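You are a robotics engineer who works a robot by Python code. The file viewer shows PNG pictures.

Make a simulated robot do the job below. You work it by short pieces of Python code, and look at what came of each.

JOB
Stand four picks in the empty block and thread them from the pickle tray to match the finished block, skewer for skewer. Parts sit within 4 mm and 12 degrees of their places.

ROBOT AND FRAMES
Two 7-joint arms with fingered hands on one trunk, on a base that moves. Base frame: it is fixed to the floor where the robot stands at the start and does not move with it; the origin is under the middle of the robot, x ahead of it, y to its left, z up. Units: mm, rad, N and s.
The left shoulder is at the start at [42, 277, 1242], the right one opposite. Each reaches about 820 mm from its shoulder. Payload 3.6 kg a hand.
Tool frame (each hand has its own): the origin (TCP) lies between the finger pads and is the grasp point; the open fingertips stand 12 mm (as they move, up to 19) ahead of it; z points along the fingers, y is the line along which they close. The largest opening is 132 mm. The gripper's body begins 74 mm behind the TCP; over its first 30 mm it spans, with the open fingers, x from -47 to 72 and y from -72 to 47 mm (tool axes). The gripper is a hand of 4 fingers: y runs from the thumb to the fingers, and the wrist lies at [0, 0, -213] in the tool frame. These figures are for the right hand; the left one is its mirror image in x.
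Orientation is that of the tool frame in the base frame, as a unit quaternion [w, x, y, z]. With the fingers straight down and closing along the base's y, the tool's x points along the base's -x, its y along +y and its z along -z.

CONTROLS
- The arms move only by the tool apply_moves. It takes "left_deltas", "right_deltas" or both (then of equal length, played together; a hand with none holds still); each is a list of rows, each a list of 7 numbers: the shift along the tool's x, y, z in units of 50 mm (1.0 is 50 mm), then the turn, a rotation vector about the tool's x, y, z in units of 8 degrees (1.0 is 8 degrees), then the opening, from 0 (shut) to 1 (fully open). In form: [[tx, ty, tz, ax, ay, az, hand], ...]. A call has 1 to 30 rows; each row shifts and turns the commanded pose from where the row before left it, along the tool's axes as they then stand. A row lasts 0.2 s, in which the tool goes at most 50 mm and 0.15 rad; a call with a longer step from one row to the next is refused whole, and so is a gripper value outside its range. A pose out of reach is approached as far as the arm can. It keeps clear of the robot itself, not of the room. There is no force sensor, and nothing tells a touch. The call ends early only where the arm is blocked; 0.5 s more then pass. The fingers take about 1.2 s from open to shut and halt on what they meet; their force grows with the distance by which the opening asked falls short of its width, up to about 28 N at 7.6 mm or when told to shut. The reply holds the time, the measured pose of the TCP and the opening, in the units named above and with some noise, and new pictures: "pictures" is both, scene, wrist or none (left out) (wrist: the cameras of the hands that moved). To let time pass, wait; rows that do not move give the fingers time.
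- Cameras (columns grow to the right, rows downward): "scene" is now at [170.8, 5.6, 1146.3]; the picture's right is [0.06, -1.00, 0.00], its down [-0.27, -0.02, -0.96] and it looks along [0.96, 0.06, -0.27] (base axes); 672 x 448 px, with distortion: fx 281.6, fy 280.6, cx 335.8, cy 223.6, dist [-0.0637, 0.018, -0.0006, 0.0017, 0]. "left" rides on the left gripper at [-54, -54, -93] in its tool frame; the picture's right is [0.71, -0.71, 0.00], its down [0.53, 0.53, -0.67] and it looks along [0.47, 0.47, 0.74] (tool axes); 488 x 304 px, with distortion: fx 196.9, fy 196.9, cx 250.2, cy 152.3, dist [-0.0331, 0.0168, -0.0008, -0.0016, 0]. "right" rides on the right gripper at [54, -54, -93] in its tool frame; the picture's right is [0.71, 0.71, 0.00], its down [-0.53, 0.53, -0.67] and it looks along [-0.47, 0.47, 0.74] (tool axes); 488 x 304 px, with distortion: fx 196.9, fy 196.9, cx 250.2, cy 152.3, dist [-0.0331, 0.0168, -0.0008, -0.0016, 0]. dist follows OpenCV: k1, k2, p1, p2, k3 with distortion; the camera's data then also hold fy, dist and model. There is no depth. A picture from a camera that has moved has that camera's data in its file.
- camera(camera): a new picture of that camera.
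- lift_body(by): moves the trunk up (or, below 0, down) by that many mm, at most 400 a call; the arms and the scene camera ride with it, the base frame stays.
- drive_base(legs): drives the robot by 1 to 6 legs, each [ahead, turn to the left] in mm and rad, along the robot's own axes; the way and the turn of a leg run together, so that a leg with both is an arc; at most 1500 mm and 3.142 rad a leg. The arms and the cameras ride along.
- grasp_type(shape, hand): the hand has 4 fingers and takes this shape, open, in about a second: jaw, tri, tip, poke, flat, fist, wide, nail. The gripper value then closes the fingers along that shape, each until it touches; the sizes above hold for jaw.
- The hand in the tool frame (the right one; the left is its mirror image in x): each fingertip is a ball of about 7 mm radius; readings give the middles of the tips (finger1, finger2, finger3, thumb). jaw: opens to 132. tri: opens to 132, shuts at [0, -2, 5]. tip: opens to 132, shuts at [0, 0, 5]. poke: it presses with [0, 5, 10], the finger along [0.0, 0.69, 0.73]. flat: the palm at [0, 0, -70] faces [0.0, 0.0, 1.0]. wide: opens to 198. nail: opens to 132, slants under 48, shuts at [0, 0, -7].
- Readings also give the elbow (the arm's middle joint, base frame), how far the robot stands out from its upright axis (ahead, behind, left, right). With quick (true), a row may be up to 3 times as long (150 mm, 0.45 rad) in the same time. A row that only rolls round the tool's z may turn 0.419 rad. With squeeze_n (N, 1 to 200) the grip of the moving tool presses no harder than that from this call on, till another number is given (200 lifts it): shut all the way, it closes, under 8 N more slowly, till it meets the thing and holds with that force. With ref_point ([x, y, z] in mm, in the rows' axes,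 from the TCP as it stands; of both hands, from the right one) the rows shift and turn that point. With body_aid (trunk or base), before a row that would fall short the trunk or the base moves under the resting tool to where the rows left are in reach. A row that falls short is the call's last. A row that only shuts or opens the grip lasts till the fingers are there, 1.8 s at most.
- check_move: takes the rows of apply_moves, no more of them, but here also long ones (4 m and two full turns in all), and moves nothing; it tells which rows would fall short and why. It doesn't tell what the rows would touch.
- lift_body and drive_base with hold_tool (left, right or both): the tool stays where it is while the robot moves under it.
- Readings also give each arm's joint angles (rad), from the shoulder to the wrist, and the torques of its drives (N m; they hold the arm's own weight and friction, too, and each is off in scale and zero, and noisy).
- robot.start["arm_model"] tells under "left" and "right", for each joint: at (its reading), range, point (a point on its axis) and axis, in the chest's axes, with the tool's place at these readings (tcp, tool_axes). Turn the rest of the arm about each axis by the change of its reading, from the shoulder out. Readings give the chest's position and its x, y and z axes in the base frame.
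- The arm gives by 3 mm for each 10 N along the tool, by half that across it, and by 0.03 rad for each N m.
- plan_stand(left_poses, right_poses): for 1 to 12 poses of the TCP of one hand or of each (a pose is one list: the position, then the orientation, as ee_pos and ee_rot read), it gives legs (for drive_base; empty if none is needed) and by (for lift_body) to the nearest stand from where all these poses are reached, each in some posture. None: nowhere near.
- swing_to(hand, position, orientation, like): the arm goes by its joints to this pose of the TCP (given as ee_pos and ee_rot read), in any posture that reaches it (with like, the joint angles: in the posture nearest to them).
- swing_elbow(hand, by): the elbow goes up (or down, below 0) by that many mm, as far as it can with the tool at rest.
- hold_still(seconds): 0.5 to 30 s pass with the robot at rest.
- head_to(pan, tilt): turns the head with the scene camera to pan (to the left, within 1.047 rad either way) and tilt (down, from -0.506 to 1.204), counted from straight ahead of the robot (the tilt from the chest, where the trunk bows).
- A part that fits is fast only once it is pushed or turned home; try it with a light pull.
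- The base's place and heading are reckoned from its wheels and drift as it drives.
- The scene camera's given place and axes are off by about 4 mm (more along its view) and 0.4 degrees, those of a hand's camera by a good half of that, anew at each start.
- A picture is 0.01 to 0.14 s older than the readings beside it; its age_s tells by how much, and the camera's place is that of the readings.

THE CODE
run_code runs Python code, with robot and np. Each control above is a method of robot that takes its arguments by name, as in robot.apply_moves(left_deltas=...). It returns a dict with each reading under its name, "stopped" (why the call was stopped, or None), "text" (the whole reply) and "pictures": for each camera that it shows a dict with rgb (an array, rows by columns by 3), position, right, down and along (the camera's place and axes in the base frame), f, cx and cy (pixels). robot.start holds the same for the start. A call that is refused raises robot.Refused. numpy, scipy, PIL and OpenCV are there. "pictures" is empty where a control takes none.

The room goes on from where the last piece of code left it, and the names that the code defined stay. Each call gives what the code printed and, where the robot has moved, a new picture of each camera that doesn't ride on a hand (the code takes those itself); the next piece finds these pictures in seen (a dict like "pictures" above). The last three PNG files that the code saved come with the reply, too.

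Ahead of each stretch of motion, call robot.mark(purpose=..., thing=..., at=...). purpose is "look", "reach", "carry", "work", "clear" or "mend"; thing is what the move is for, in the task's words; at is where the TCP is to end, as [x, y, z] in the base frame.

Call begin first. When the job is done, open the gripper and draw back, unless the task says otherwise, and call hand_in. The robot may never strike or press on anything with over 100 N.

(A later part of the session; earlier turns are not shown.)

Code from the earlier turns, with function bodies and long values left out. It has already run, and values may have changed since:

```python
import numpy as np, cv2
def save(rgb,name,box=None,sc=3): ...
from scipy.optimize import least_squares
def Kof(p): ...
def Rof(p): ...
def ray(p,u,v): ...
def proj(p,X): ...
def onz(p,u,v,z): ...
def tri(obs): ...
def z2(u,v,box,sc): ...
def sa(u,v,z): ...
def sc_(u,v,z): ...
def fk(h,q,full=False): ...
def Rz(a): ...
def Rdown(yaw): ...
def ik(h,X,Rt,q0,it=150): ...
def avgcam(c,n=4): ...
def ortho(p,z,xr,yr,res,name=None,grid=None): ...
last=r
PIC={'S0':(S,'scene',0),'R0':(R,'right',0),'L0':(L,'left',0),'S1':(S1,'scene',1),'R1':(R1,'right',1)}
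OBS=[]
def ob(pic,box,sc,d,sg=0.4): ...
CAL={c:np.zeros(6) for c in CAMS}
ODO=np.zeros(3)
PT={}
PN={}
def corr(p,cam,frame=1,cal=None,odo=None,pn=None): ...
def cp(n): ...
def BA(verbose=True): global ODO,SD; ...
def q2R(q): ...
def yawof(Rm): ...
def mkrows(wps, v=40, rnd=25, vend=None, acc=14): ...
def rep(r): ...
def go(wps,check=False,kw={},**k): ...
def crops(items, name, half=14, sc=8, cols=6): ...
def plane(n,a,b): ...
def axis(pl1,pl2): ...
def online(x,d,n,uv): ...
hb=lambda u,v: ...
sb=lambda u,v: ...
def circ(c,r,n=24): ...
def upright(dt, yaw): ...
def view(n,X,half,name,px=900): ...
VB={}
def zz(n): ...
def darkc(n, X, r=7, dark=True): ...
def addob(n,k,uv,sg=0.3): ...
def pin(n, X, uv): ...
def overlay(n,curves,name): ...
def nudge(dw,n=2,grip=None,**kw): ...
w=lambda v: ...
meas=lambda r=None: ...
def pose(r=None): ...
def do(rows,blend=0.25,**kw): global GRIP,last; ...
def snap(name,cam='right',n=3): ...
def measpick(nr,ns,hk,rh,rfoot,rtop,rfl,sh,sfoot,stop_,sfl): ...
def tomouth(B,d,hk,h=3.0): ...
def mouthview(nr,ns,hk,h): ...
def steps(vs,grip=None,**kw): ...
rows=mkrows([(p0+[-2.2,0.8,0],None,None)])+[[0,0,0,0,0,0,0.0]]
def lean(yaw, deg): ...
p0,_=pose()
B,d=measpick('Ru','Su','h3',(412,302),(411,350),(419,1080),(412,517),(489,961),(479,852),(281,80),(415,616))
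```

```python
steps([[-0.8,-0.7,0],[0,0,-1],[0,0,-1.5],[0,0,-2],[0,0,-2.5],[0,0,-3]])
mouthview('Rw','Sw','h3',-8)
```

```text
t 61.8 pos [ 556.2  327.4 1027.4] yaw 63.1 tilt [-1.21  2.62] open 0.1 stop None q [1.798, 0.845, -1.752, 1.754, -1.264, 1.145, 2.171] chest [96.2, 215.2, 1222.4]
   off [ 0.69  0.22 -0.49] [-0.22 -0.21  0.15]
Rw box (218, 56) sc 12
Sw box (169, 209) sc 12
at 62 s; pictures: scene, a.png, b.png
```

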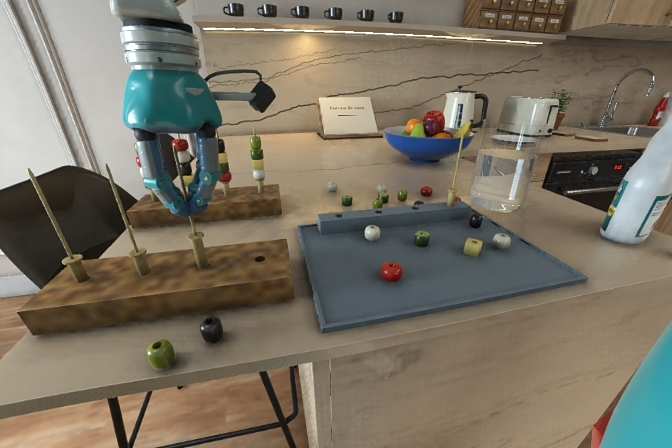

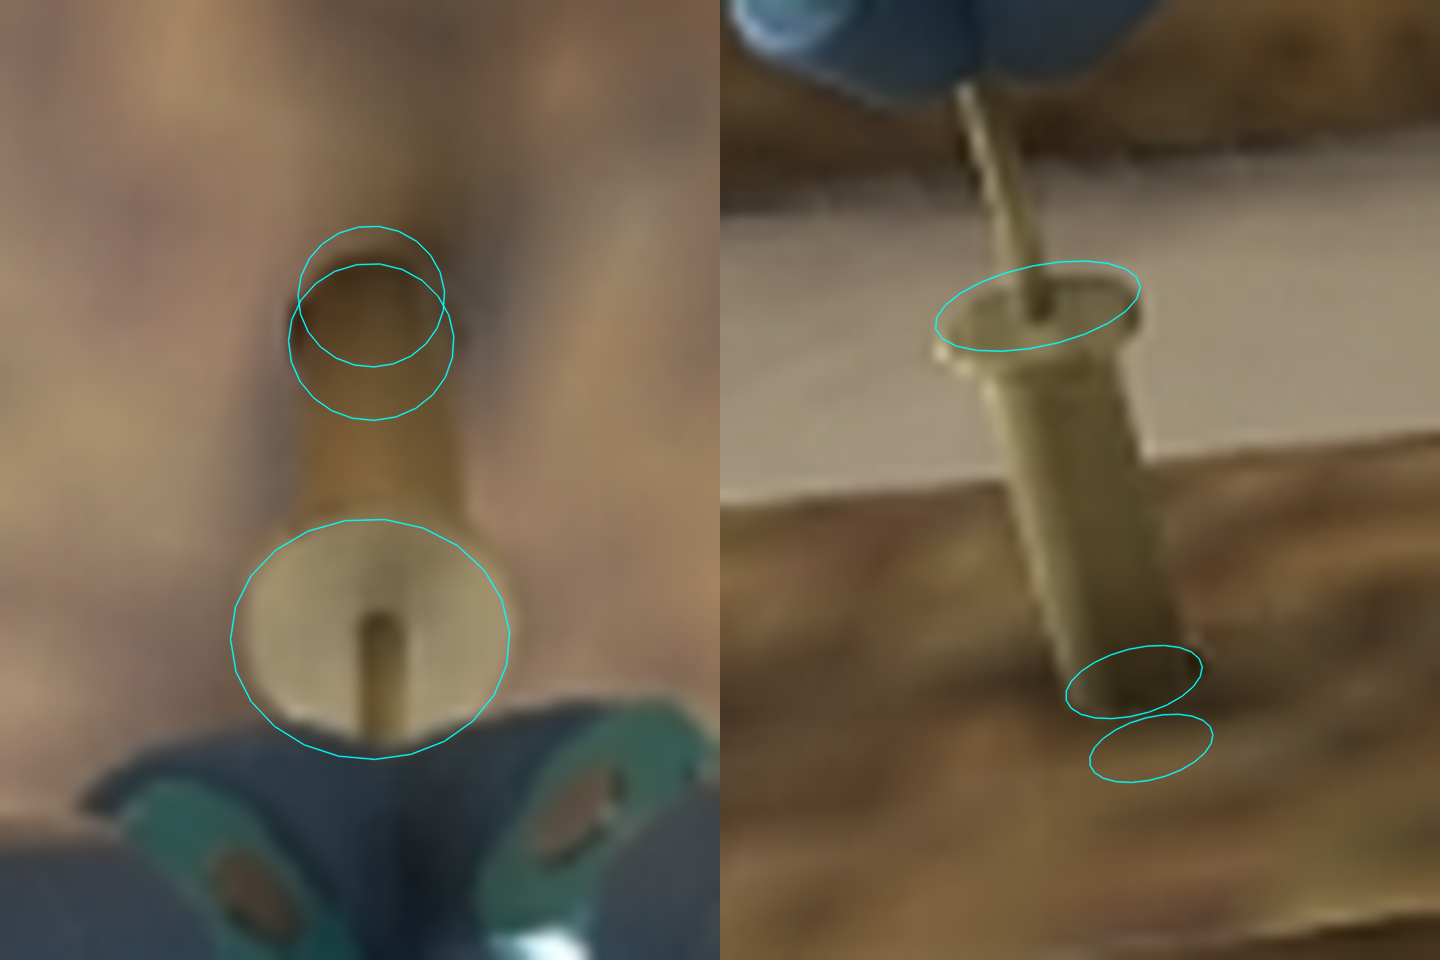

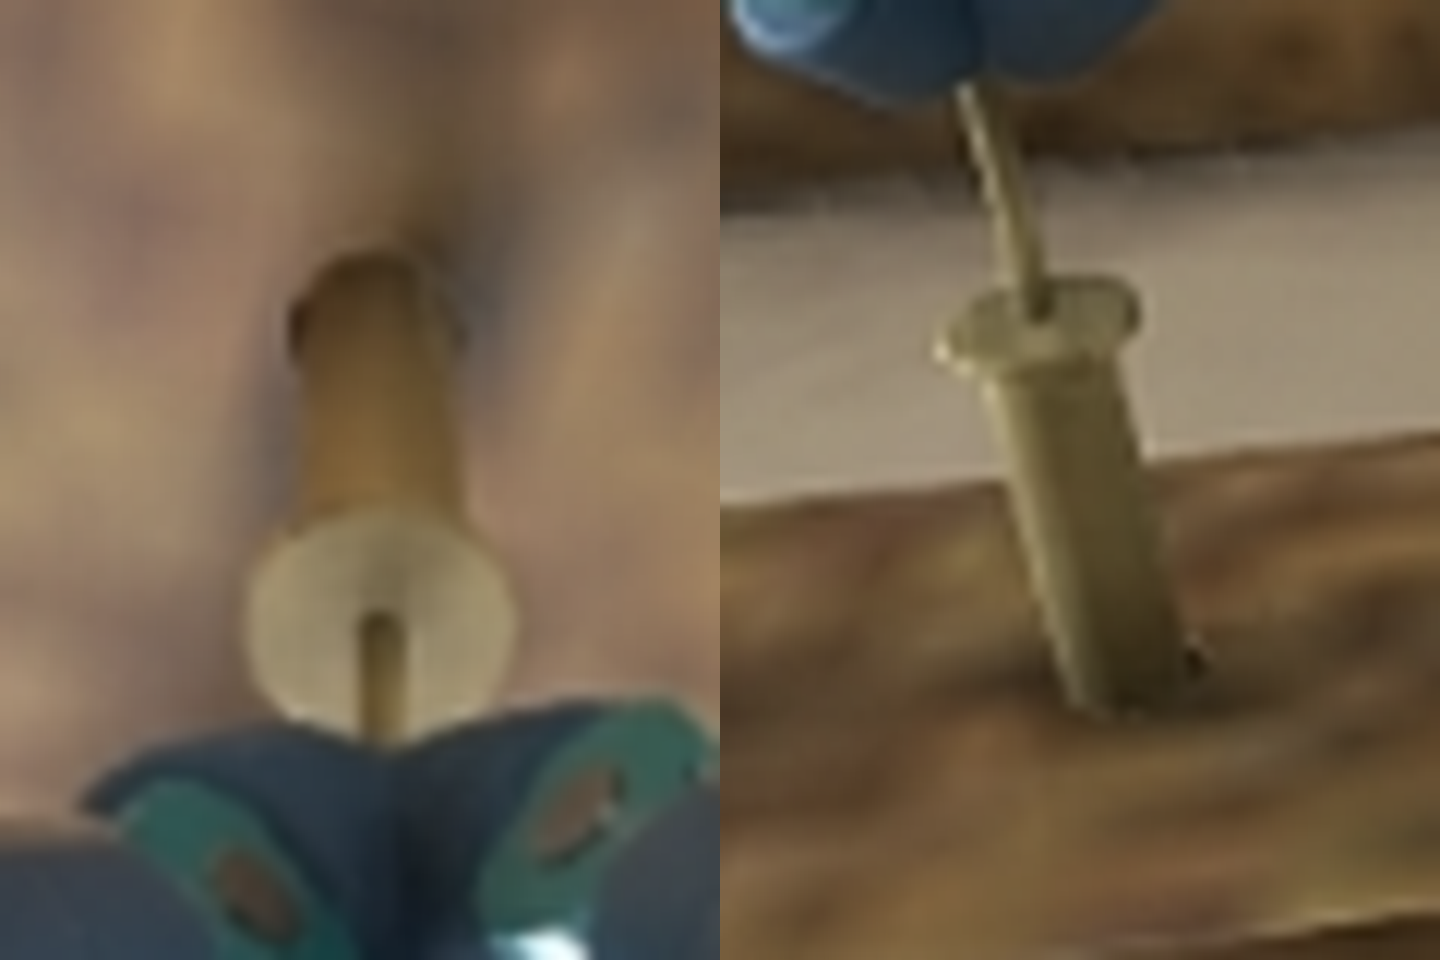

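```python
steps([[0.2,0,-3],[0,0,-4],[0,0,-4],[0,0,-3],[0,0,-2]])
robot.mark(purpose='clear',thing='third pick',at=[556,328,1100])
do([[0,0,0,0,0,0,26/132]])
snap('Rx');snap('Sx','scene');p0,_=pose()
view('Rx',p0+[0,0,-20],(70,100),'a.png',1000);view('Sx',p0+[0,0,-20],(70,100),'b.png',1000)
im=PIC['Sx'][0]['rgb'];save(im,'c.png',(440,80,672,270),6)
```

```text
t 63.3 pos [ 556.   327.3 1012.4] yaw 63.0 tilt [-1.17  2.78] open 0.3 stop None q [1.777, 0.833, -1.763, 1.754, -1.288, 1.122, 2.18] chest [96.1, 215.1, 1222.5]
   off [0.12 0.06 0.63] [-0.01 -0.19  0.11]
t 64.6 pos [ 557.   327.9 1012.3] yaw 62.9 tilt [-1.3   2.56] open 25.4 stop None q [1.775, 0.831, -1.763, 1.752, -1.29, 1.122, 2.18] chest [96.2, 215.1, 1222.4]
   off [1.09 0.65 0.37] [-0.23 -0.01 -0.07]
Rx box (179, 22) sc 5
Sx box (126, 127) sc 5
at 65 s; pictures: scene, a.png, b.png, c.png
```

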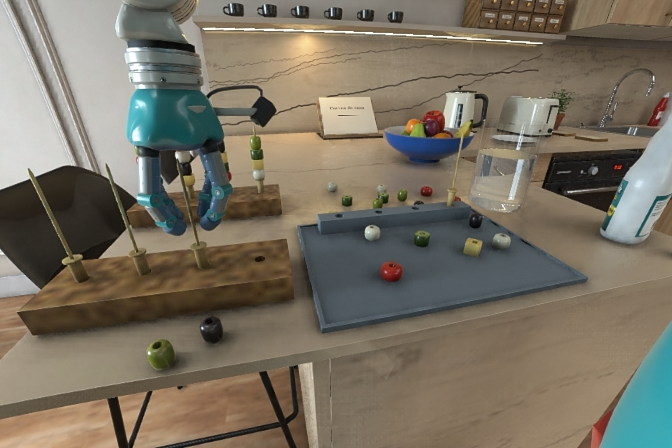

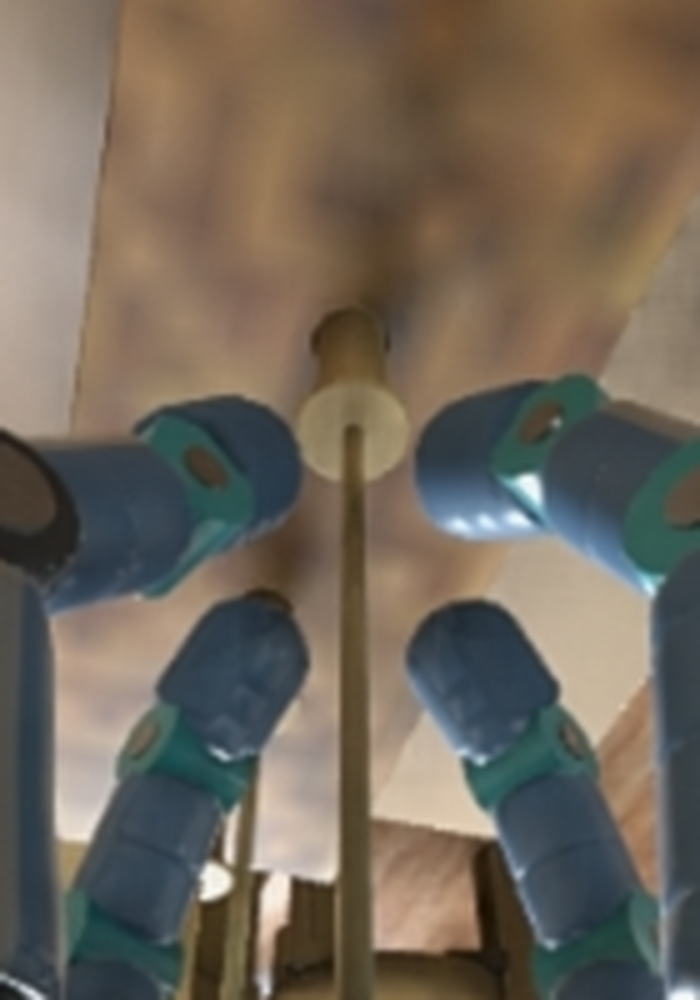

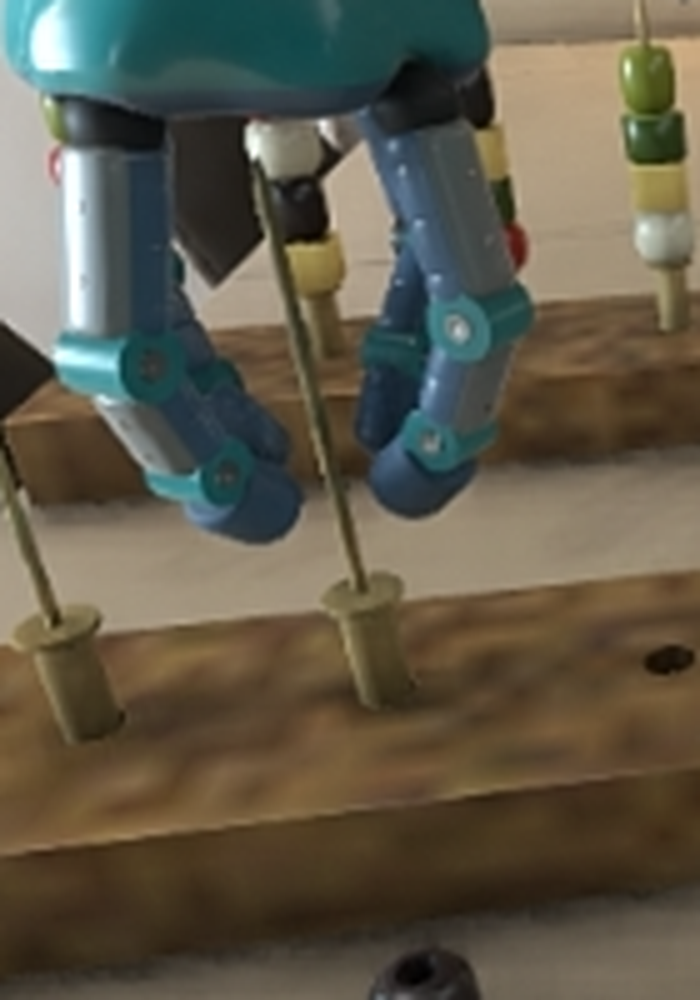

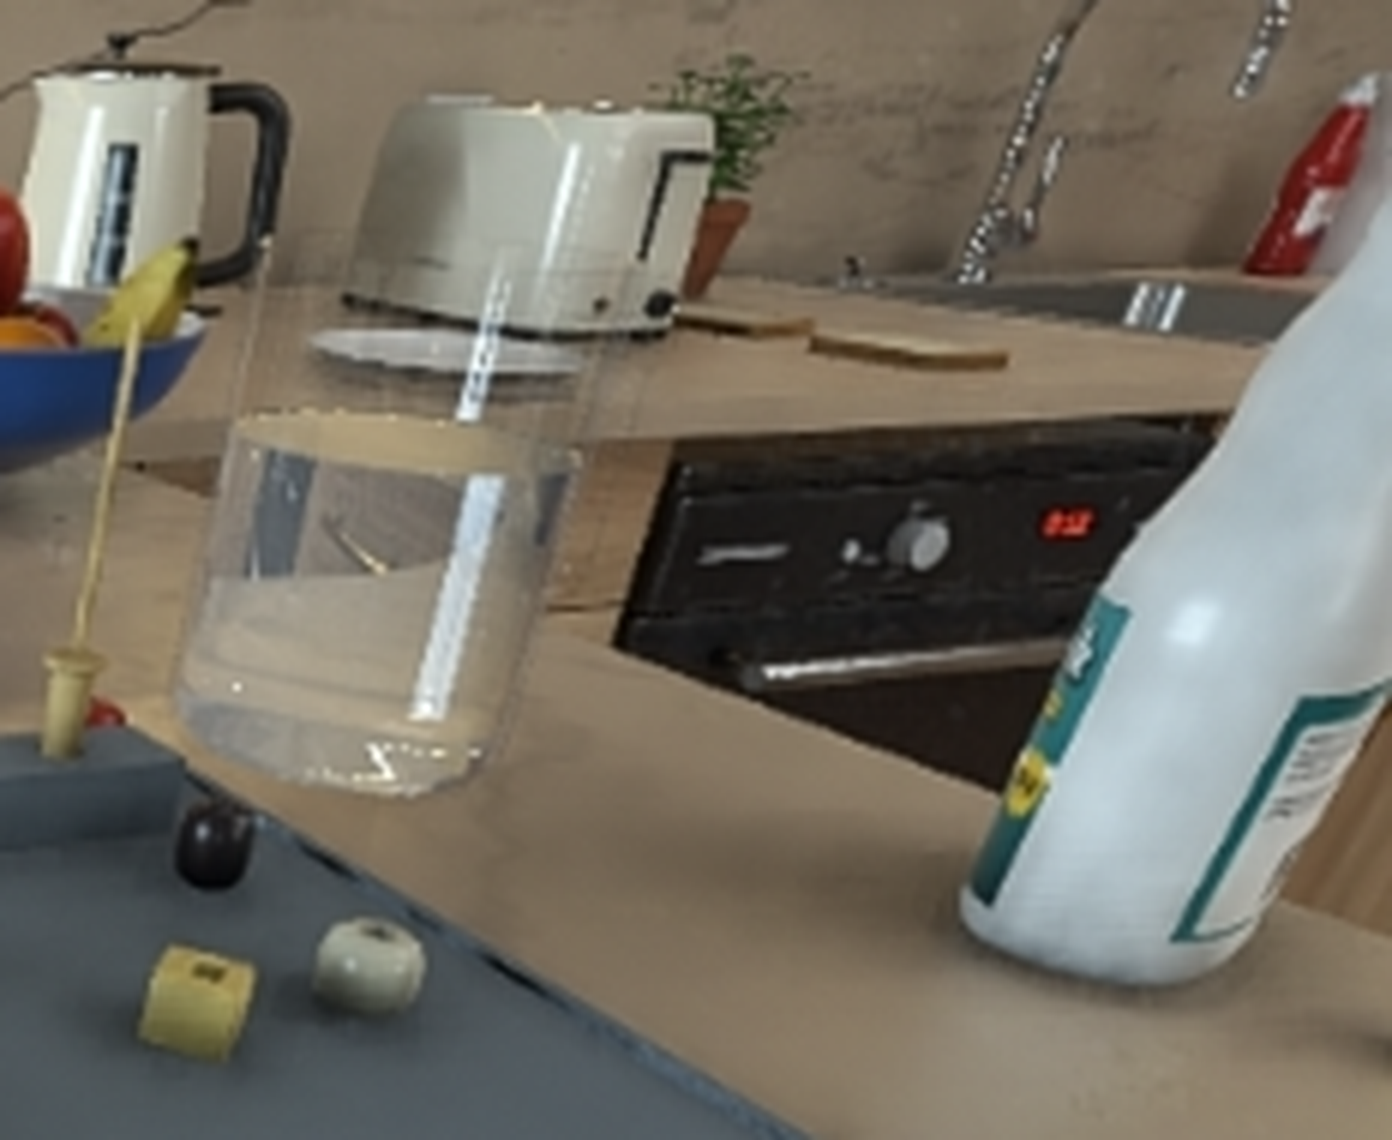

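```python
ob('Rx',*VB['Rx'],dict(k3f=(354,432)));ob('Sx',*VB['Sx'],dict(k3f=(361,590),k3t=(255,158),k2f=(55,622),h4=(669,659),bo2=(416,969)))
ob('Sx',(440,80),6,dict(on2=(376,932),ch1=(209,971),pf4=(75,657),pt4=(136,316),bo1c=(213,845)))
ob('Ss',*VB['Ss'],dict(pf3=(390,733),go2=(33,786),tom2c=(471,718),go3c=(255,752),pf4=(703,707)))
for n in('Sl','Sr','Sx','Ss'):
    for k in {'Sl':('h2','h3','h4'),'Sr':('h3','h4'),'Sx':('h4',),'Ss':('h3','h4')}[n]: addob(n,k,darkc(n,PT[k],10),0.25)
for n in('Sl','Sr','Sx','Ss','Se','S1'):
    addob(n,'go1',darkc(n,PT['go1'],6),0.3)
for n in ('Rf','Sf','Ro','So','Ru','Su'):PN.pop(n,None)
BA()
for k in sorted(PT):
    if k[0] in 'gotckh' or k[:2] in('bo','pt','pf'):print(k,PT[k],SD[k])
cS=cp('S0');cX=cp('Sx');zc=905
def lr(q,uv): o,d=ray(q,*uv);return o[:2],np.arctan2(d[1],d[0])
def cyl(views):
    def f(x):
        r=[]
        for q,l,rr in views:
            for uv,sg in((l,1),(rr,-1)):
                o,a=lr(q,uv);n=np.array([-np.sin(a),np.cos(a)]);r.append(n@(x[:2]-o)+sg*x[2])
        return r
    s_=least_squares(f,[700,-200,50]);return s_.x,s_.fun
zc0=lambda u,v:z2(u,v,(400,120),5);zx=lambda u,v:z2(u,v,(440,80),6)
J,res=cyl([(cS,zc0(140,560),zc0(420,560)),(cX,zx(205,560),zx(555,560))]);print('jug',J,res)
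def hgt(q,uv,c):
    o,d=ray(q,*uv);t=(np.array(c[:2])-o[:2])@d[:2]/(d[:2]@d[:2]);return o+t*d
print('jug top',hgt(cX,zx(265,238),J),hgt(cS,zc0(165,305),J),'handle',hgt(cS,zc0(530,400),J))
print('spray',onz(cX,*zx(1130,980),zc),onz(cX,*zx(962,915),zc),onz(cS,*zc0(880,1005),zc),onz(cS,*zc0(712,935),zc),onz(cS,*zc0(1045,950),zc))
print('spray top',hgt(cS,zc0(1100,30),(560,-345)),'ch3',onz(cS,*zc0(1153,1068),924))
print('tom3',onz(cS,*z2(935,418,(220,170),5),925))
```

```text
cost 2349.0705428109427 n 322
scene [-44.88 -13.28 -19.13] [-4.64 -3.85 -2.46] sd [3.45 7.   3.44] [0.52 0.38 0.22]
right [-18.22  30.64 -33.13] [ 2.8  -2.45 -2.11] sd [2.75 5.47 7.53] [0.24 0.45 0.29]
left [-15.9   27.59 -18.67] [0.   2.09 0.09] sd [5.46 6.08 8.17] [0.2  0.96 0.21]
odo [-13.03   0.96] -1.5220918050377954
big [('L0', 'h1', [-0.4, -1.4]), ('L0', 'h2', [-1.4, 0.6]), ('L0', 'go1', [0.3, 3.6]), ('L0', 'bFL', [1.8, -0.4]), ('R0', 'tom1', [3.1, -2.3]), ('R0', 'ch1', [1.8, 0.2]), ('R0', 'tFL', [3.4, -1.2]), ('R0', 'pt2', [-0.2, 1.1]), ('R0', 'pf2', [-1.0, 1.4]), ('R0', 'pf3', [-1.8, 2.4]), ('R1', 'bBL', [-1.9, -2.7]), ('R1', 'go1', [2.0, 2.3]), ('R1', 'h1', [-1.9, -2.8]), ('R1', 'h3', [2.0, 2.0]), ('Ra', 'pf1', [-0.8, 0.1]), ('Ra', 'tom1', [3.0, 2.4]), ('Ra', 'ch2', [-0.8, 0.3]), ('Ra', 'gh2', [1.9, -2.2]), ('Ra', 'h4', [2.0, -0.6]), ('Ra', 'h3', [0.4, -3.3]), ('Ra', 'tFL', [3.3, 1.5]), ('Rb', 'tom1', [-0.8, 3.1]), ('Rb', 'gh2', [-0.9, -0.6]), ('Rb', 'bFR', [0.2, -0.9]), ('Rb', 'pt2', [2.8, -0.5]), ('Re', 'go1', [-7.7, 2.8]), ('Re', 'bBL', [-0.3, -3.4]), ('Re', 'h1', [0.3, -3.6]), ('Rm', 'gh2', [0.3, 8.3]), ('Rm', 'pt2', [-0.0, 1.4]), ('Rr', 'k2f', [-0.2, 1.3]), ('Rs', 'on4', [47.5, 28.6]), ('Rs', 'tom1', [-0.1, -1.2]), ('Rs', 'pf3', [1.4, -0.5]), ('Rx', 'k3f', [-0.2, 1.0]), ('S0', 'h3', [-1.4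, 0.3]), ('S0', 'h4', [-3.0, 0.0]), ('S0', 'bFR', [-7.9, -1.3]), ('S0', 'bBR', [-1.6, 0.1]), ('S0', 'bBL', [-0.5, 1.4]), ('S0', 'go1', [-1.2, -2.6]), ('S0', 'fFL', [4.6, 1.2]), ('S0', 'fBR', [7.6, 0.6]), ('S0', 'ft1', [-4.3, 2.1]), ('S0', 'ft2', [-6.2, 3.0]), ('S0', 'ft3', [0.1, 2.0]), ('S0', 'ft4', [0.1, 1.8]), ('S0', 'tom1', [1.3, -0.9]), ('S0', 'gh1', [0.9, 0.1]), ('S0', 'pt1', [3.9, 1.2]), ('S0', 'pt2', [2.3, 3.3]), ('S0', 'rBL', [-1.0, -0.2]), ('S0', 'tBL', [-1.1, -0.3]), ('S0', 'on3c', [-4.3, 0.0]), ('S0', 'tFL', [-0.0, -10.7]), ('S0', 'go1c', [0.2, -2.0]), ('S0', 'bo2c', [0.2, -1.6]), ('S1', 'ft1', [1.5, -0.3]), ('S1', 'tom1', [6.4, -0.7]), ('S1', 'pt2', [-2.5, 2.5]), ('S1', 'pf3', [-1.4, -0.0]), ('Sa', 'pf3', [-1.1, -0.1]), ('Sa', 'gh2', [-1.1, 0.2]), ('Sb', 'gh2', [-1.2, 0.3]), ('Sb', 'on4', [-22.7, 24.5]), ('Sd', 'gh2', [-1.2, 0.3]), ('Sd', 'on4', [-22.7, 24.3]), ('Se', 'bBL', [-1.1, 0.1]), ('Ss', 'pf3', [-1.3, 0.2]), ('Sx', 'k3f', [4.4, 0.4])]
bo1c [629.3  -92.65 968.83] [3.09 2.48 8.97]
bo2 [ 414.86  319.92 1022.49] [56.95 14.35 44.06]
bo2c [480.32 336.35 961.7 ] [1.88 2.3  8.38]
ch1 [554.45 -25.19 969.97] [2.25 2.06 8.63]
ch2 [717.83 151.92 978.22] [1.81 2.36 9.18]
gh1 [599.21  36.72 973.43] [2.04 2.07 8.76]
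gh2 [784.68 102.36 990.36] [2.15 2.48 9.69]
gh3 [795.07  28.07 962.06] [2.5  2.63 9.51]
go1 [453.67 373.05 977.71] [1.93 2.24 8.33]
go1c [457.04 374.63 963.72] [1.85 2.27 8.37]
go2 [747.34  48.23 991.29] [2.25 2.32 9.52]
go3c [793.55 -33.34 979.48] [3.96 2.88 9.72]
h1 [560.03 471.57 993.37] [1.77 2.11 8.43]
h2 [558.33 410.13 993.05] [1.75 2.07 8.45]
h3 [557.12 348.07 992.32] [1.6  2.08 8.47]
h4 [554.46 285.13 992.28] [2.01 2.17 8.49]
k1f [ 557.23  471.33 1019.86] [1.63 2.17 8.5 ]
k2f [ 560.18  411.25 1017.51] [1.77 2.07 8.38]
k3f [ 562.86  345.38 1014.45] [1.78 2.44 8.4 ]
on1 [633.33 107.69 980.39] [1.83 2.11 8.85]
on2 [556.98 -81.11 971.39] [2.57 2.16 8.68]
on3 [882.79 119.   968.04] [2.4  3.01 9.75]
on3c [859.45 111.64 995.69] [ 2.54  2.71 10.2 ]
on4 [820.86  58.41 945.53] [176.69  82.31 109.37]
pf1 [ 682.    148.78 1016.72] [1.84 2.15 9.03]
pf2 [ 682.04   75.95 1016.5 ] [2.09 2.13 9.09]
pf3 [ 682.4     2.6  1015.67] [2.49 2.16 9.14]
pf4 [ 673.59  -68.82 1017.58] [3.15 2.49 9.17]
pt1 [ 687.55  144.57 1118.73] [2.14 2.1  9.05]
pt2 [ 688.08   73.59 1114.74] [2.39 2.2  9.06]
pt3 [ 669.79    3.55 1121.01] [3.26 2.29 9.18]
pt4 [ 668.11  -70.19 1121.07] [3.42 2.43 9.23]
tBL [702.85 218.43 970.51] [1.68 2.24 9.15]
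tFL [451.96 223.13 972.95] [1.52 2.24 8.52]
tFR [ 460.43 -136.11  937.77] [2.99 2.29 8.38]
tom1 [518.37 121.64 976.18] [1.77 2.19 8.49]
tom2c [ 811.94 -108.02  977.91] [5.53 3.94 9.94]
jug [ 713.07 -224.37   55.09] [-0.35  0.36  0.34 -0.37]
jug top [ 748.02 -186.9  1140.38] [ 731.42 -175.82 1140.33] handle [ 664.48 -297.93 1107.68]
spray [ 558.76 -430.91  905.  ] [ 616.14 -439.74  905.  ] [ 561.42 -388.61  905.  ] [ 614.46 -366.74  905.  ] [ 594.1  -485.87  905.  ]
spray top [ 532.98 -370.3  1229.67] ch3 [ 492.05 -409.61  924.  ]
tom3 [ 905.39 -179.65  925.  ]
at 65 s; pictures: none, as the robot has not moved
```

```python
def reinit():
    global ODO
    PN.clear();PT.clear();PT.update({})
    CAL['scene']=np.r_[-0.83,-3.45,3.23,np.radians([.21,-.07,-.23])];CAL['right']=np.r_[1.16,-.96,.15,np.radians([.07,-.05,.11])];CAL['left']=np.zeros(6);ODO=np.array([4.67,-1.71,np.radians(-.738)])
def good():
    out=[]
    for k in set(o[1] for o in OBS):
        ds=np.array([ray(cp(o[0]),o[2],o[3])[1] for o in OBS if o[1]==k])
        if len(ds)>1 and np.degrees(np.arccos(np.clip(ds@ds.T,-1,1).min()))>6: out.append(k)
    return out
_BA=BA
def BA(verbose=True):
    g=set(good());keep=list(OBS);OBS[:]=[o for o in keep if o[1] in g]
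    try:
        for k in g:
            X,res=tri([(cp(o[0]),o[2],o[3]) for o in OBS if o[1]==k])
            if k not in PT or np.linalg.norm(PT[k]-X)>8: PT[k]=X
        _BA(verbose)
    finally: OBS[:]=keep
reinit();BA()
for k in sorted(PT):
    if k[0] in 'gotckh' or k[:2] in('bo','pt','pf'):print(k,PT[k],SD[k])
cS=cp('S0');cX=cp('Sx')
J,res=cyl([(cS,zc0(140,560),zc0(420,560)),(cX,zx(205,560),zx(555,560))]);print('jug',J,res)
print('jug top',hgt(cX,zx(265,238),J),hgt(cS,zc0(165,305),J),'handle',hgt(cS,zc0(530,400),J))
print('spray',onz(cX,*zx(1130,980),zc),onz(cX,*zx(962,915),zc),onz(cS,*zc0(880,1005),zc),onz(cS,*zc0(712,935),zc),onz(cS,*zc0(1045,950),zc))
print('spray top',hgt(cS,zc0(1100,30),(560,-345)),'ch3',onz(cS,*zc0(1153,1068),924))
print('tom3',onz(cS,*z2(935,418,(220,170),5),925))
```

```text
cost 79.75786501033485 n 321
scene [-0.43 -3.27  2.65] [ 0.21 -0.08 -0.27] sd [0.99 1.77 0.86] [0.12 0.1  0.08]
right [ 0.92 -1.21 -0.52] [ 0.12 -0.04  0.09] sd [0.95 1.25 1.54] [0.1  0.12 0.1 ]
left [ 1.42  0.08 -0.06] [ 0.03 -0.06 -0.14] sd [1.51 1.53 1.99] [0.18 0.17 0.18]
odo [ 4.13 -2.32] -0.7592610050334491
big [('R1', 'bBL', [0.8, 0.4]), ('S0', 'bFR', [-0.9, 0.2])]
bo1c [632.4  -96.21 922.  ] [1.8  1.39 2.02]
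bo2c [473.  311.6 918. ] [1.2  1.   2.03]
ch1 [556.5  -36.75 929.22] [0.89 0.91 1.81]
ch2 [713.07 141.41 923.44] [0.94 1.11 2.47]
gh1 [597.3   24.65 928.69] [0.87 0.88 1.82]
gh2 [790.59  95.21 924.71] [1.02 0.96 1.95]
gh3 [790.09  15.82 922.97] [1.36 1.05 2.39]
go1 [451.32 352.35 929.28] [0.75 0.76 1.79]
go1c [450.25 351.66 918.58] [1.13 1.09 2.03]
go2 [748.91  42.53 930.31] [1.07 0.99 2.08]
go3c [789.08 -28.82 918.52] [2.68 1.46 2.13]
h1 [553.56 462.15 941.53] [0.82 0.83 1.78]
h2 [554.41 396.11 941.59] [0.81 0.78 1.78]
h3 [555.46 330.24 941.52] [0.8  0.79 1.79]
h4 [556.6  264.33 941.47] [0.82 0.79 1.79]
k1f [552.96 461.92 969.7 ] [0.93 0.86 1.85]
k2f [553.9  395.67 970.16] [0.95 0.82 1.8 ]
k3f [554.97 329.99 970.16] [0.96 0.87 1.83]
on1 [628.76  94.67 931.76] [0.84 0.86 1.81]
on2 [560.37 -88.72 931.48] [1.17 1.08 1.89]
on3 [881.34 108.27 926.71] [1.43 1.18 2.18]
on3c [881.23 107.83 917.5 ] [1.4  1.1  2.15]
on4 [835.23   0.9  927.62] [1.27 1.07 2.04]
pf1 [674.29 138.26 964.4 ] [0.86 0.88 1.83]
pf2 [675.16  68.23 965.09] [0.9  0.91 1.84]
pf3 [676.39  -1.74 964.8 ] [0.92 0.94 1.83]
pf4 [677.   -70.64 965.2 ] [1.85 1.37 1.94]
pt1 [ 674.08  138.08 1066.3 ] [0.88 0.91 1.79]
pt2 [ 675.15   68.44 1065.8 ] [0.91 0.92 1.79]
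pt3 [ 677.     -2.21 1065.2 ] [2.1  1.19 1.88]
pt4 [ 678.91  -72.02 1065.2 ] [1.93 1.36 1.87]
tBL [698.21 208.13 912.81] [0.94 0.91 1.88]
tFL [458.32 203.08 913.85] [0.74 0.89 1.82]
tFR [ 462.98 -144.1   914.72] [1.39 1.09 2.1 ]
tom1 [525.26 103.56 929.6 ] [0.77 0.84 1.8 ]
tom2c [809.79 -98.4  915.33] [4.33 2.55 2.53]
jug [ 724.74 -214.5    52.28] [-0.04  0.04  0.04 -0.05]
jug top [ 758.45 -172.51 1076.86] [ 739.39 -165.24 1078.43] handle [ 684.98 -284.8  1051.91]
spray [ 530.08 -318.7   905.  ] [ 571.15 -312.73  905.  ] [ 529.14 -328.62  905.  ] [ 565.85 -303.51  905.  ] [ 557.89 -402.06  905.  ]
spray top [ 559.06 -346.03 1174.05] ch3 [ 476.15 -351.14  924.  ]
tom3 [ 736.86 -123.55  925.  ]
at 65 s; pictures: none, as the robot has not moved
```

```python
p0,_=pose()
robot.mark(purpose='reach',thing='fourth pick',at=[678,-72,1012])
go([((p0[0]-0.7,p0[1]+1.5,1110),63,26,25),((677.8,-71.8,1110),22,26,40),((677.8,-71.8,1012),22,26,22)],rnd=22)
snap('Ry');snap('Sy','scene');p0,_=pose();print(last['right_fingertips'])
save(PIC['Ry'][0]['rgb'],'a.png',None,3);view('Sy',p0+[0,0,-10],(60,70),'b.png',1120)
```

```text
t 69.2 pos [ 676.4  -72.4 1010.3] yaw 22.3 tilt [-0.36  0.05] open 25.5 stop None q [1.635, 1.829, -1.955, 1.838, -1.344, 1.176, 1.941] chest [96.9, 214.2, 1224.5]
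   off [-1.4 -0.6 -1.7] [0.05 0.36 0.26]
[[19.2, -0.3, 4.5], [0.3, 19.5, 4.9], [-18.5, 0.5, 5.6], [-0.2, -19.3, 4.8]]
Sy box (396, 102) sc 8
at 69 s; pictures: scene, a.png, b.png
```

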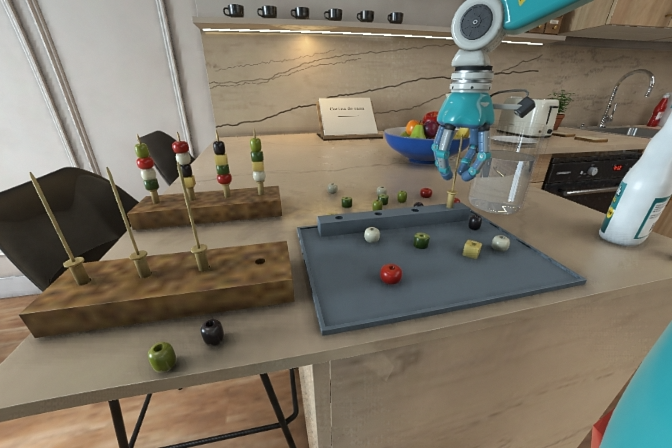

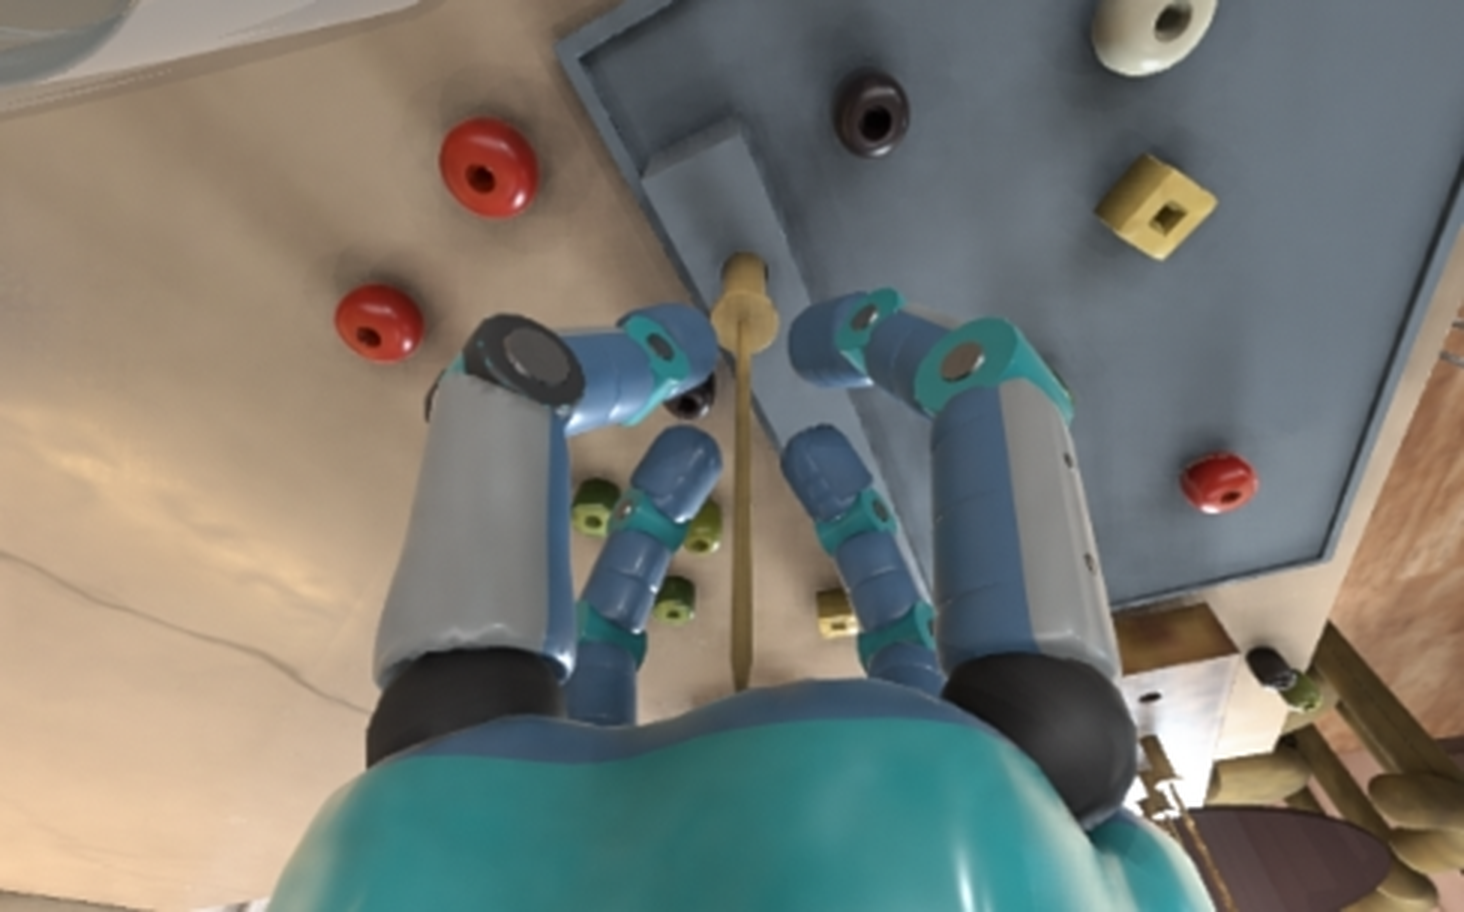

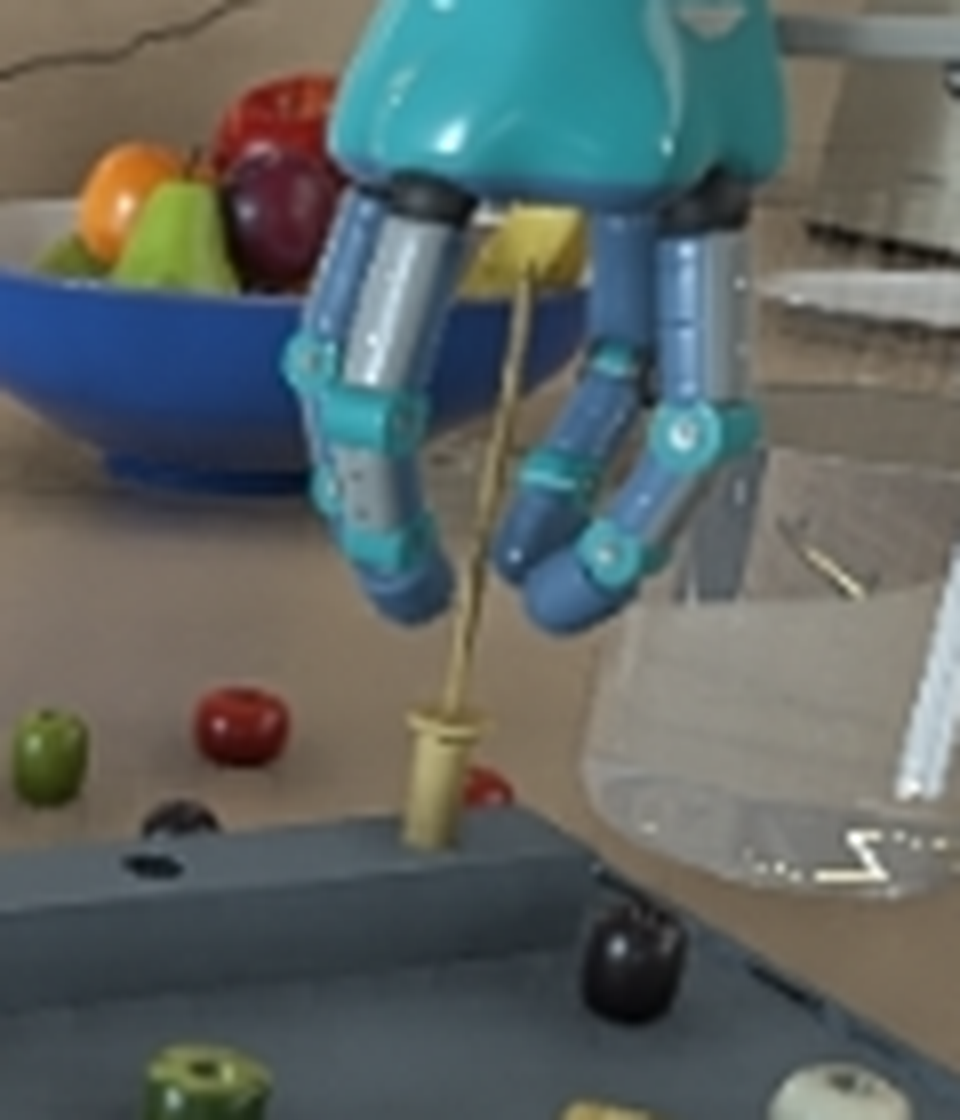

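```python
ob('Ry',(0,0),3,dict(tom3=(480,178),tom2=(369,337),tom2c=(379,322),bo1=(876,122),bo1c=(872,113),on2=(1171,21),ch1=(1168,217),tom1=(1230,496),gh3=(593,521),gh2=(674,614),pf4=(745,319),tFL=(1328,562),bFR=(1240,653),h4=(1150,697),tBR=(556,46),rFR=(742,134),rBR=(642,180)))
ob('S0',(220,170),5,dict(tBR=(995,479),tom3c=(933,436)),0.5);ob('Ry',(0,0),3,dict(tom3c=(489,167)),0.5)
rows=mkrows([(p0+[1.8,0.3,0.5],None,None)])+[[0,0,0,0,0,0,0.0]]
do(rows,squeeze_n=15);print(last['right_fingertips'])
snap('Rz');snap('Sz','scene');p0,_=pose()
view('Rz',p0+[0,0,-20],(70,100),'a.png',1000);view('Sz',p0+[0,0,-10],(45,60),'b.png',1000)
```

```text
t 70.9 pos [ 679.9  -72.9 1010.2] yaw 22.3 tilt [-0.36  0.05] open 0.0 stop None q [1.639, 1.827, -1.95, 1.827, -1.339, 1.183, 1.936] chest [97.0, 214.1, 1224.5]
   off [ 0.65 -1.25 -1.88] [0.04 0.27 0.2 ]
[[4.7, -0.2, 6.5], [0.2, 8.3, 5.4], [-5.5, -0.6, 5.0], [0.1, -2.4, 4.3]]
Rz box (178, 24) sc 5
Sz box (410, 111) sc 8
at 71 s; pictures: scene, a.png, b.png
```

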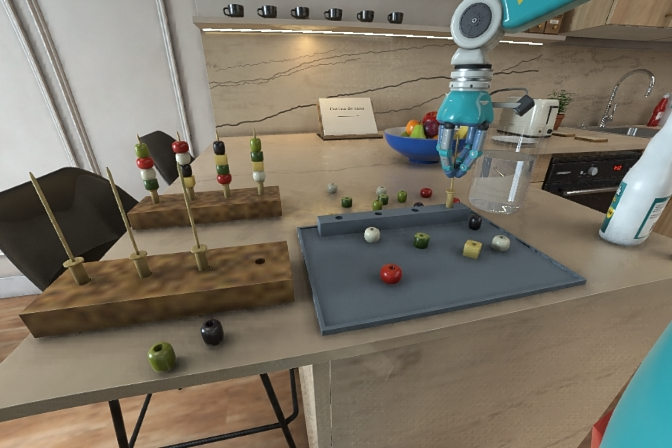

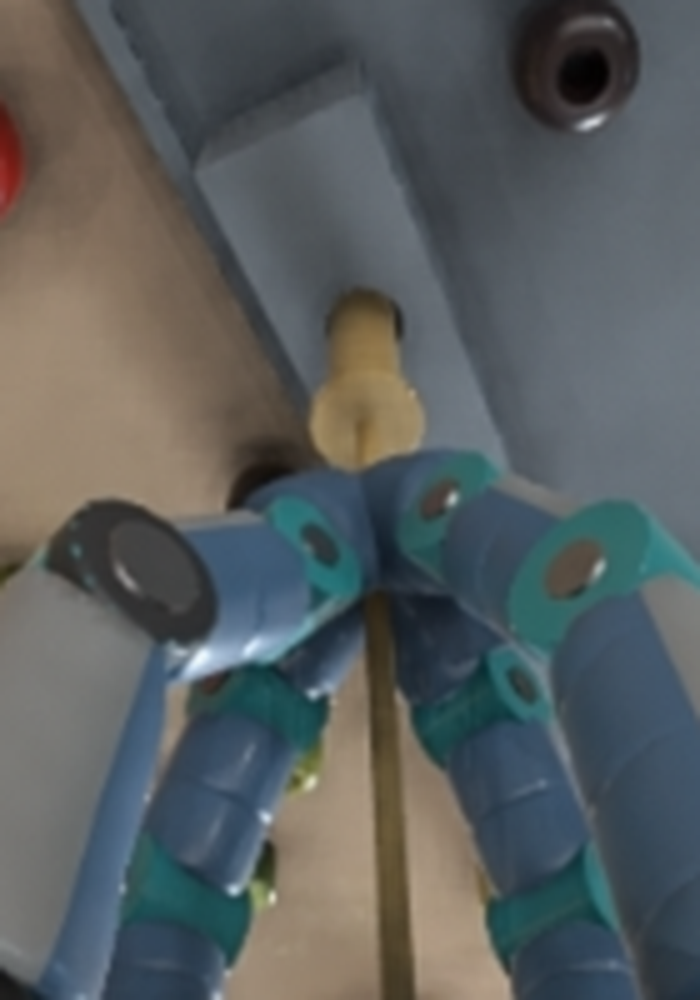

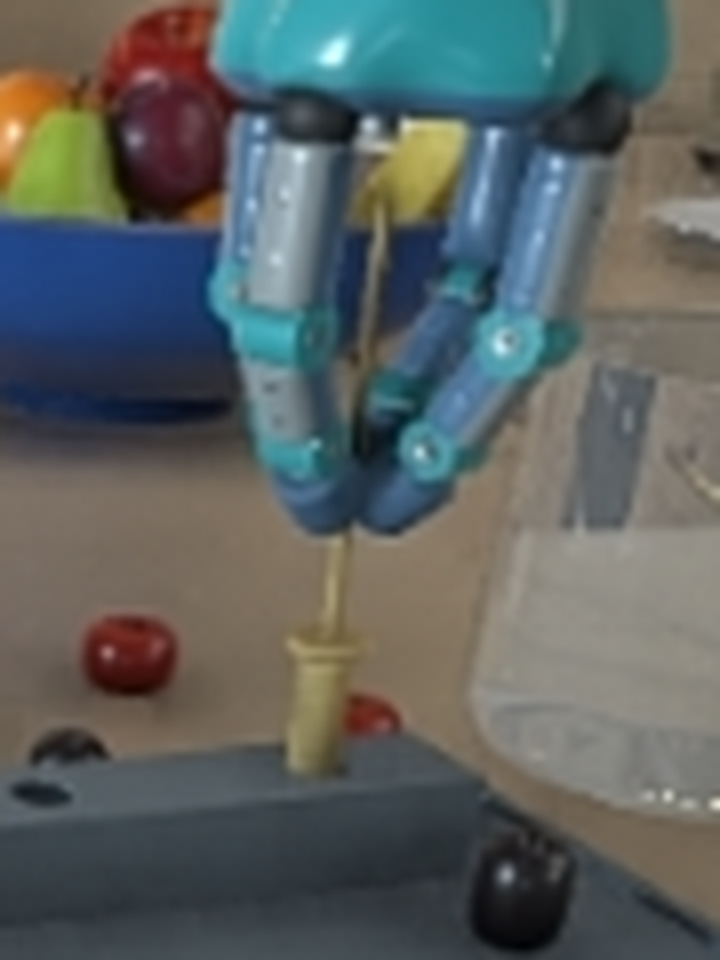

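```python
robot.mark(purpose='carry',thing='fourth pick',at=[557,261,1012])
p0,_=pose()
go([(p0+[0,0,48],22,0,12),((557.3,261.5,1057),lean(52,2.5),0,28)],rnd=14,acc=8)
snap('RA');snap('SA','scene');p0,_=pose();print(last['right_fingertips'])
view('RA',p0+[0,0,-20],(70,100),'a.png',1200);view('SA',p0+[0,0,-40],(70,100),'b.png',1200)
```

```text
t 75.3 pos [ 559.4  260.4 1057.3] yaw 52.1 tilt [-0.44  2.72] open 0.0 stop None q [1.869, 1.066, -1.796, 1.958, -1.258, 1.152, 2.34] chest [96.3, 215.3, 1224.6]
   off [ 2.1 -1.1  0.3] [0.24 0.13 0.11]
[[4.9, 0.2, 4.3], [0.2, 8.3, 5.4], [-5.2, 0.0, 5.1], [0.1, -2.4, 4.3]]
RA box (183, 22) sc 6
SA box (184, 103) sc 6
at 75 s; pictures: scene, a.png, b.png
```

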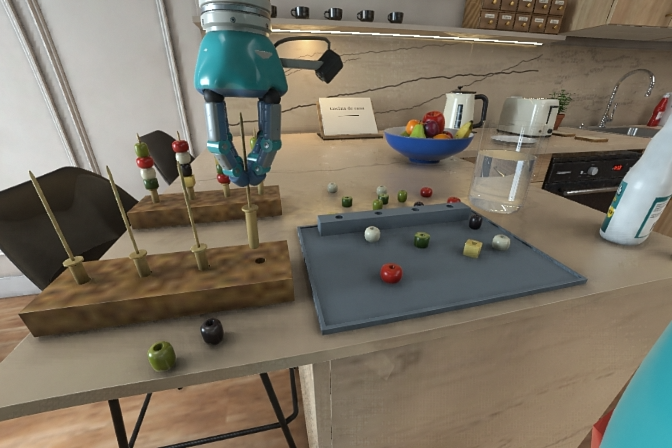

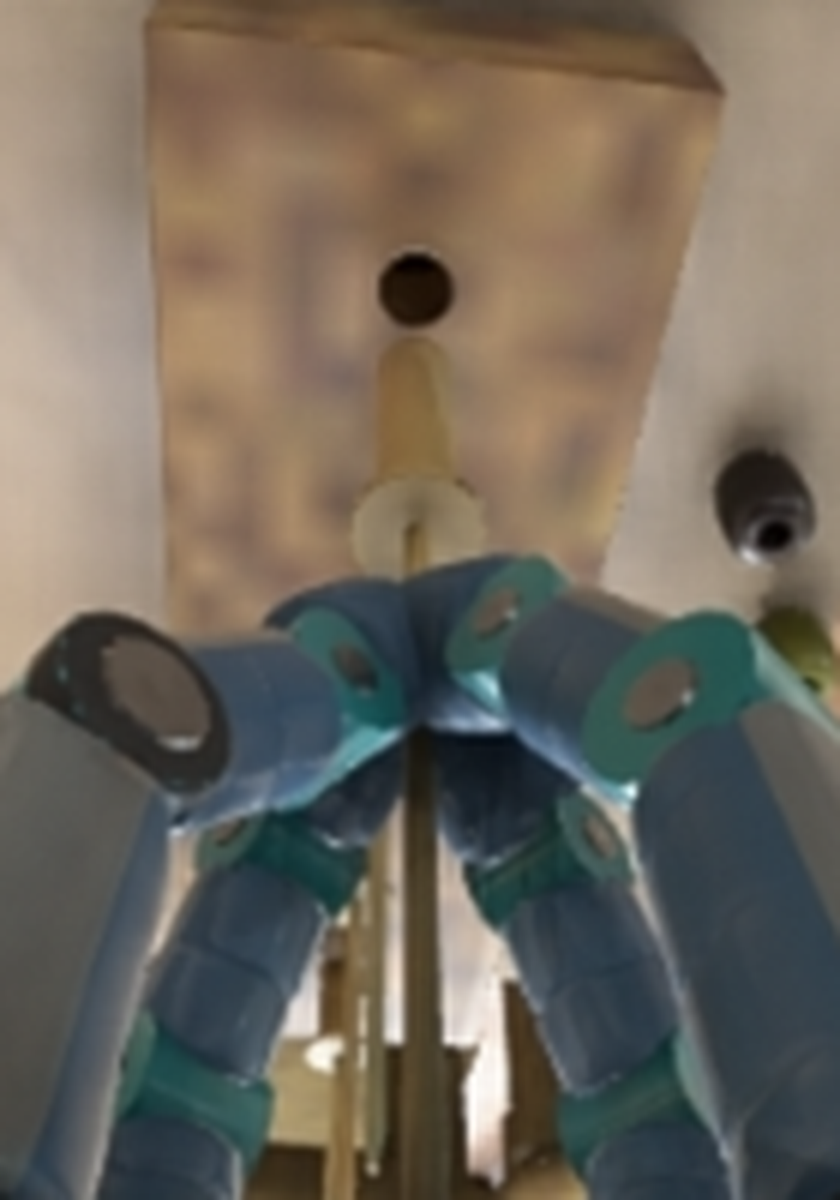

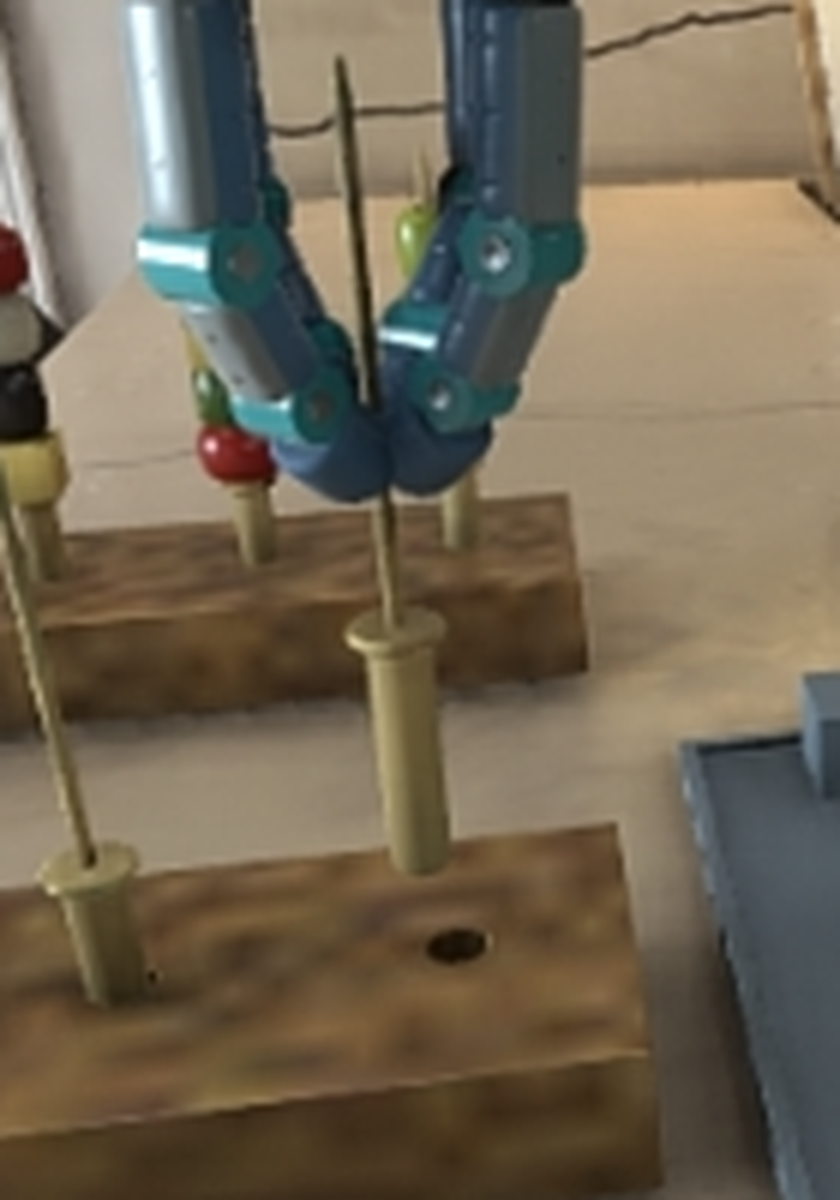

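```python
ob('RA',*VB['RA'],dict(h4=(416,289),bBR=(144,22),bFR=(725,92),bo2=(771,534)));ob('SA',*VB['SA'],dict(h4=(457,945),bBR=(617,824),bFR=(648,1052),k3f=(89,864),tBL=(678,742)))
B,d=measpick('RA','SA','h4',(416,289),(413,380),(423,1080),(418,535),(457,945),(420,858),(345,110),(395,626))
tomouth(B,d,'h4',3.5)
mouthview('RB','SB','h4',3.5)
```

```text
pins [-0.57  0.01  0.04] [-0.15  0.41 -0.17]
foot-hole [ 0.11  4.67 20.7 ] flange [ 557.    267.12 1012.44] [ 557.01  267.05 1014.46] tilt [ 0.32 -2.14]
RA box (222, 50) sc 12
SA box (222, 195) sc 12
t 76.4 pos [ 557.3  262.2 1038.5] yaw 52.1 tilt [-0.1   0.21] open 0.0 stop None q [1.848, 1.023, -1.819, 1.943, -1.286, 1.157, 2.361] chest [96.1, 215.3, 1224.6]
   off [ 0.12  2.1  -1.62] [-0.2   0.08  0.03]
RB box (222, 54) sc 12
SB box (227, 205) sc 12
at 76 s; pictures: scene, a.png, b.png
```

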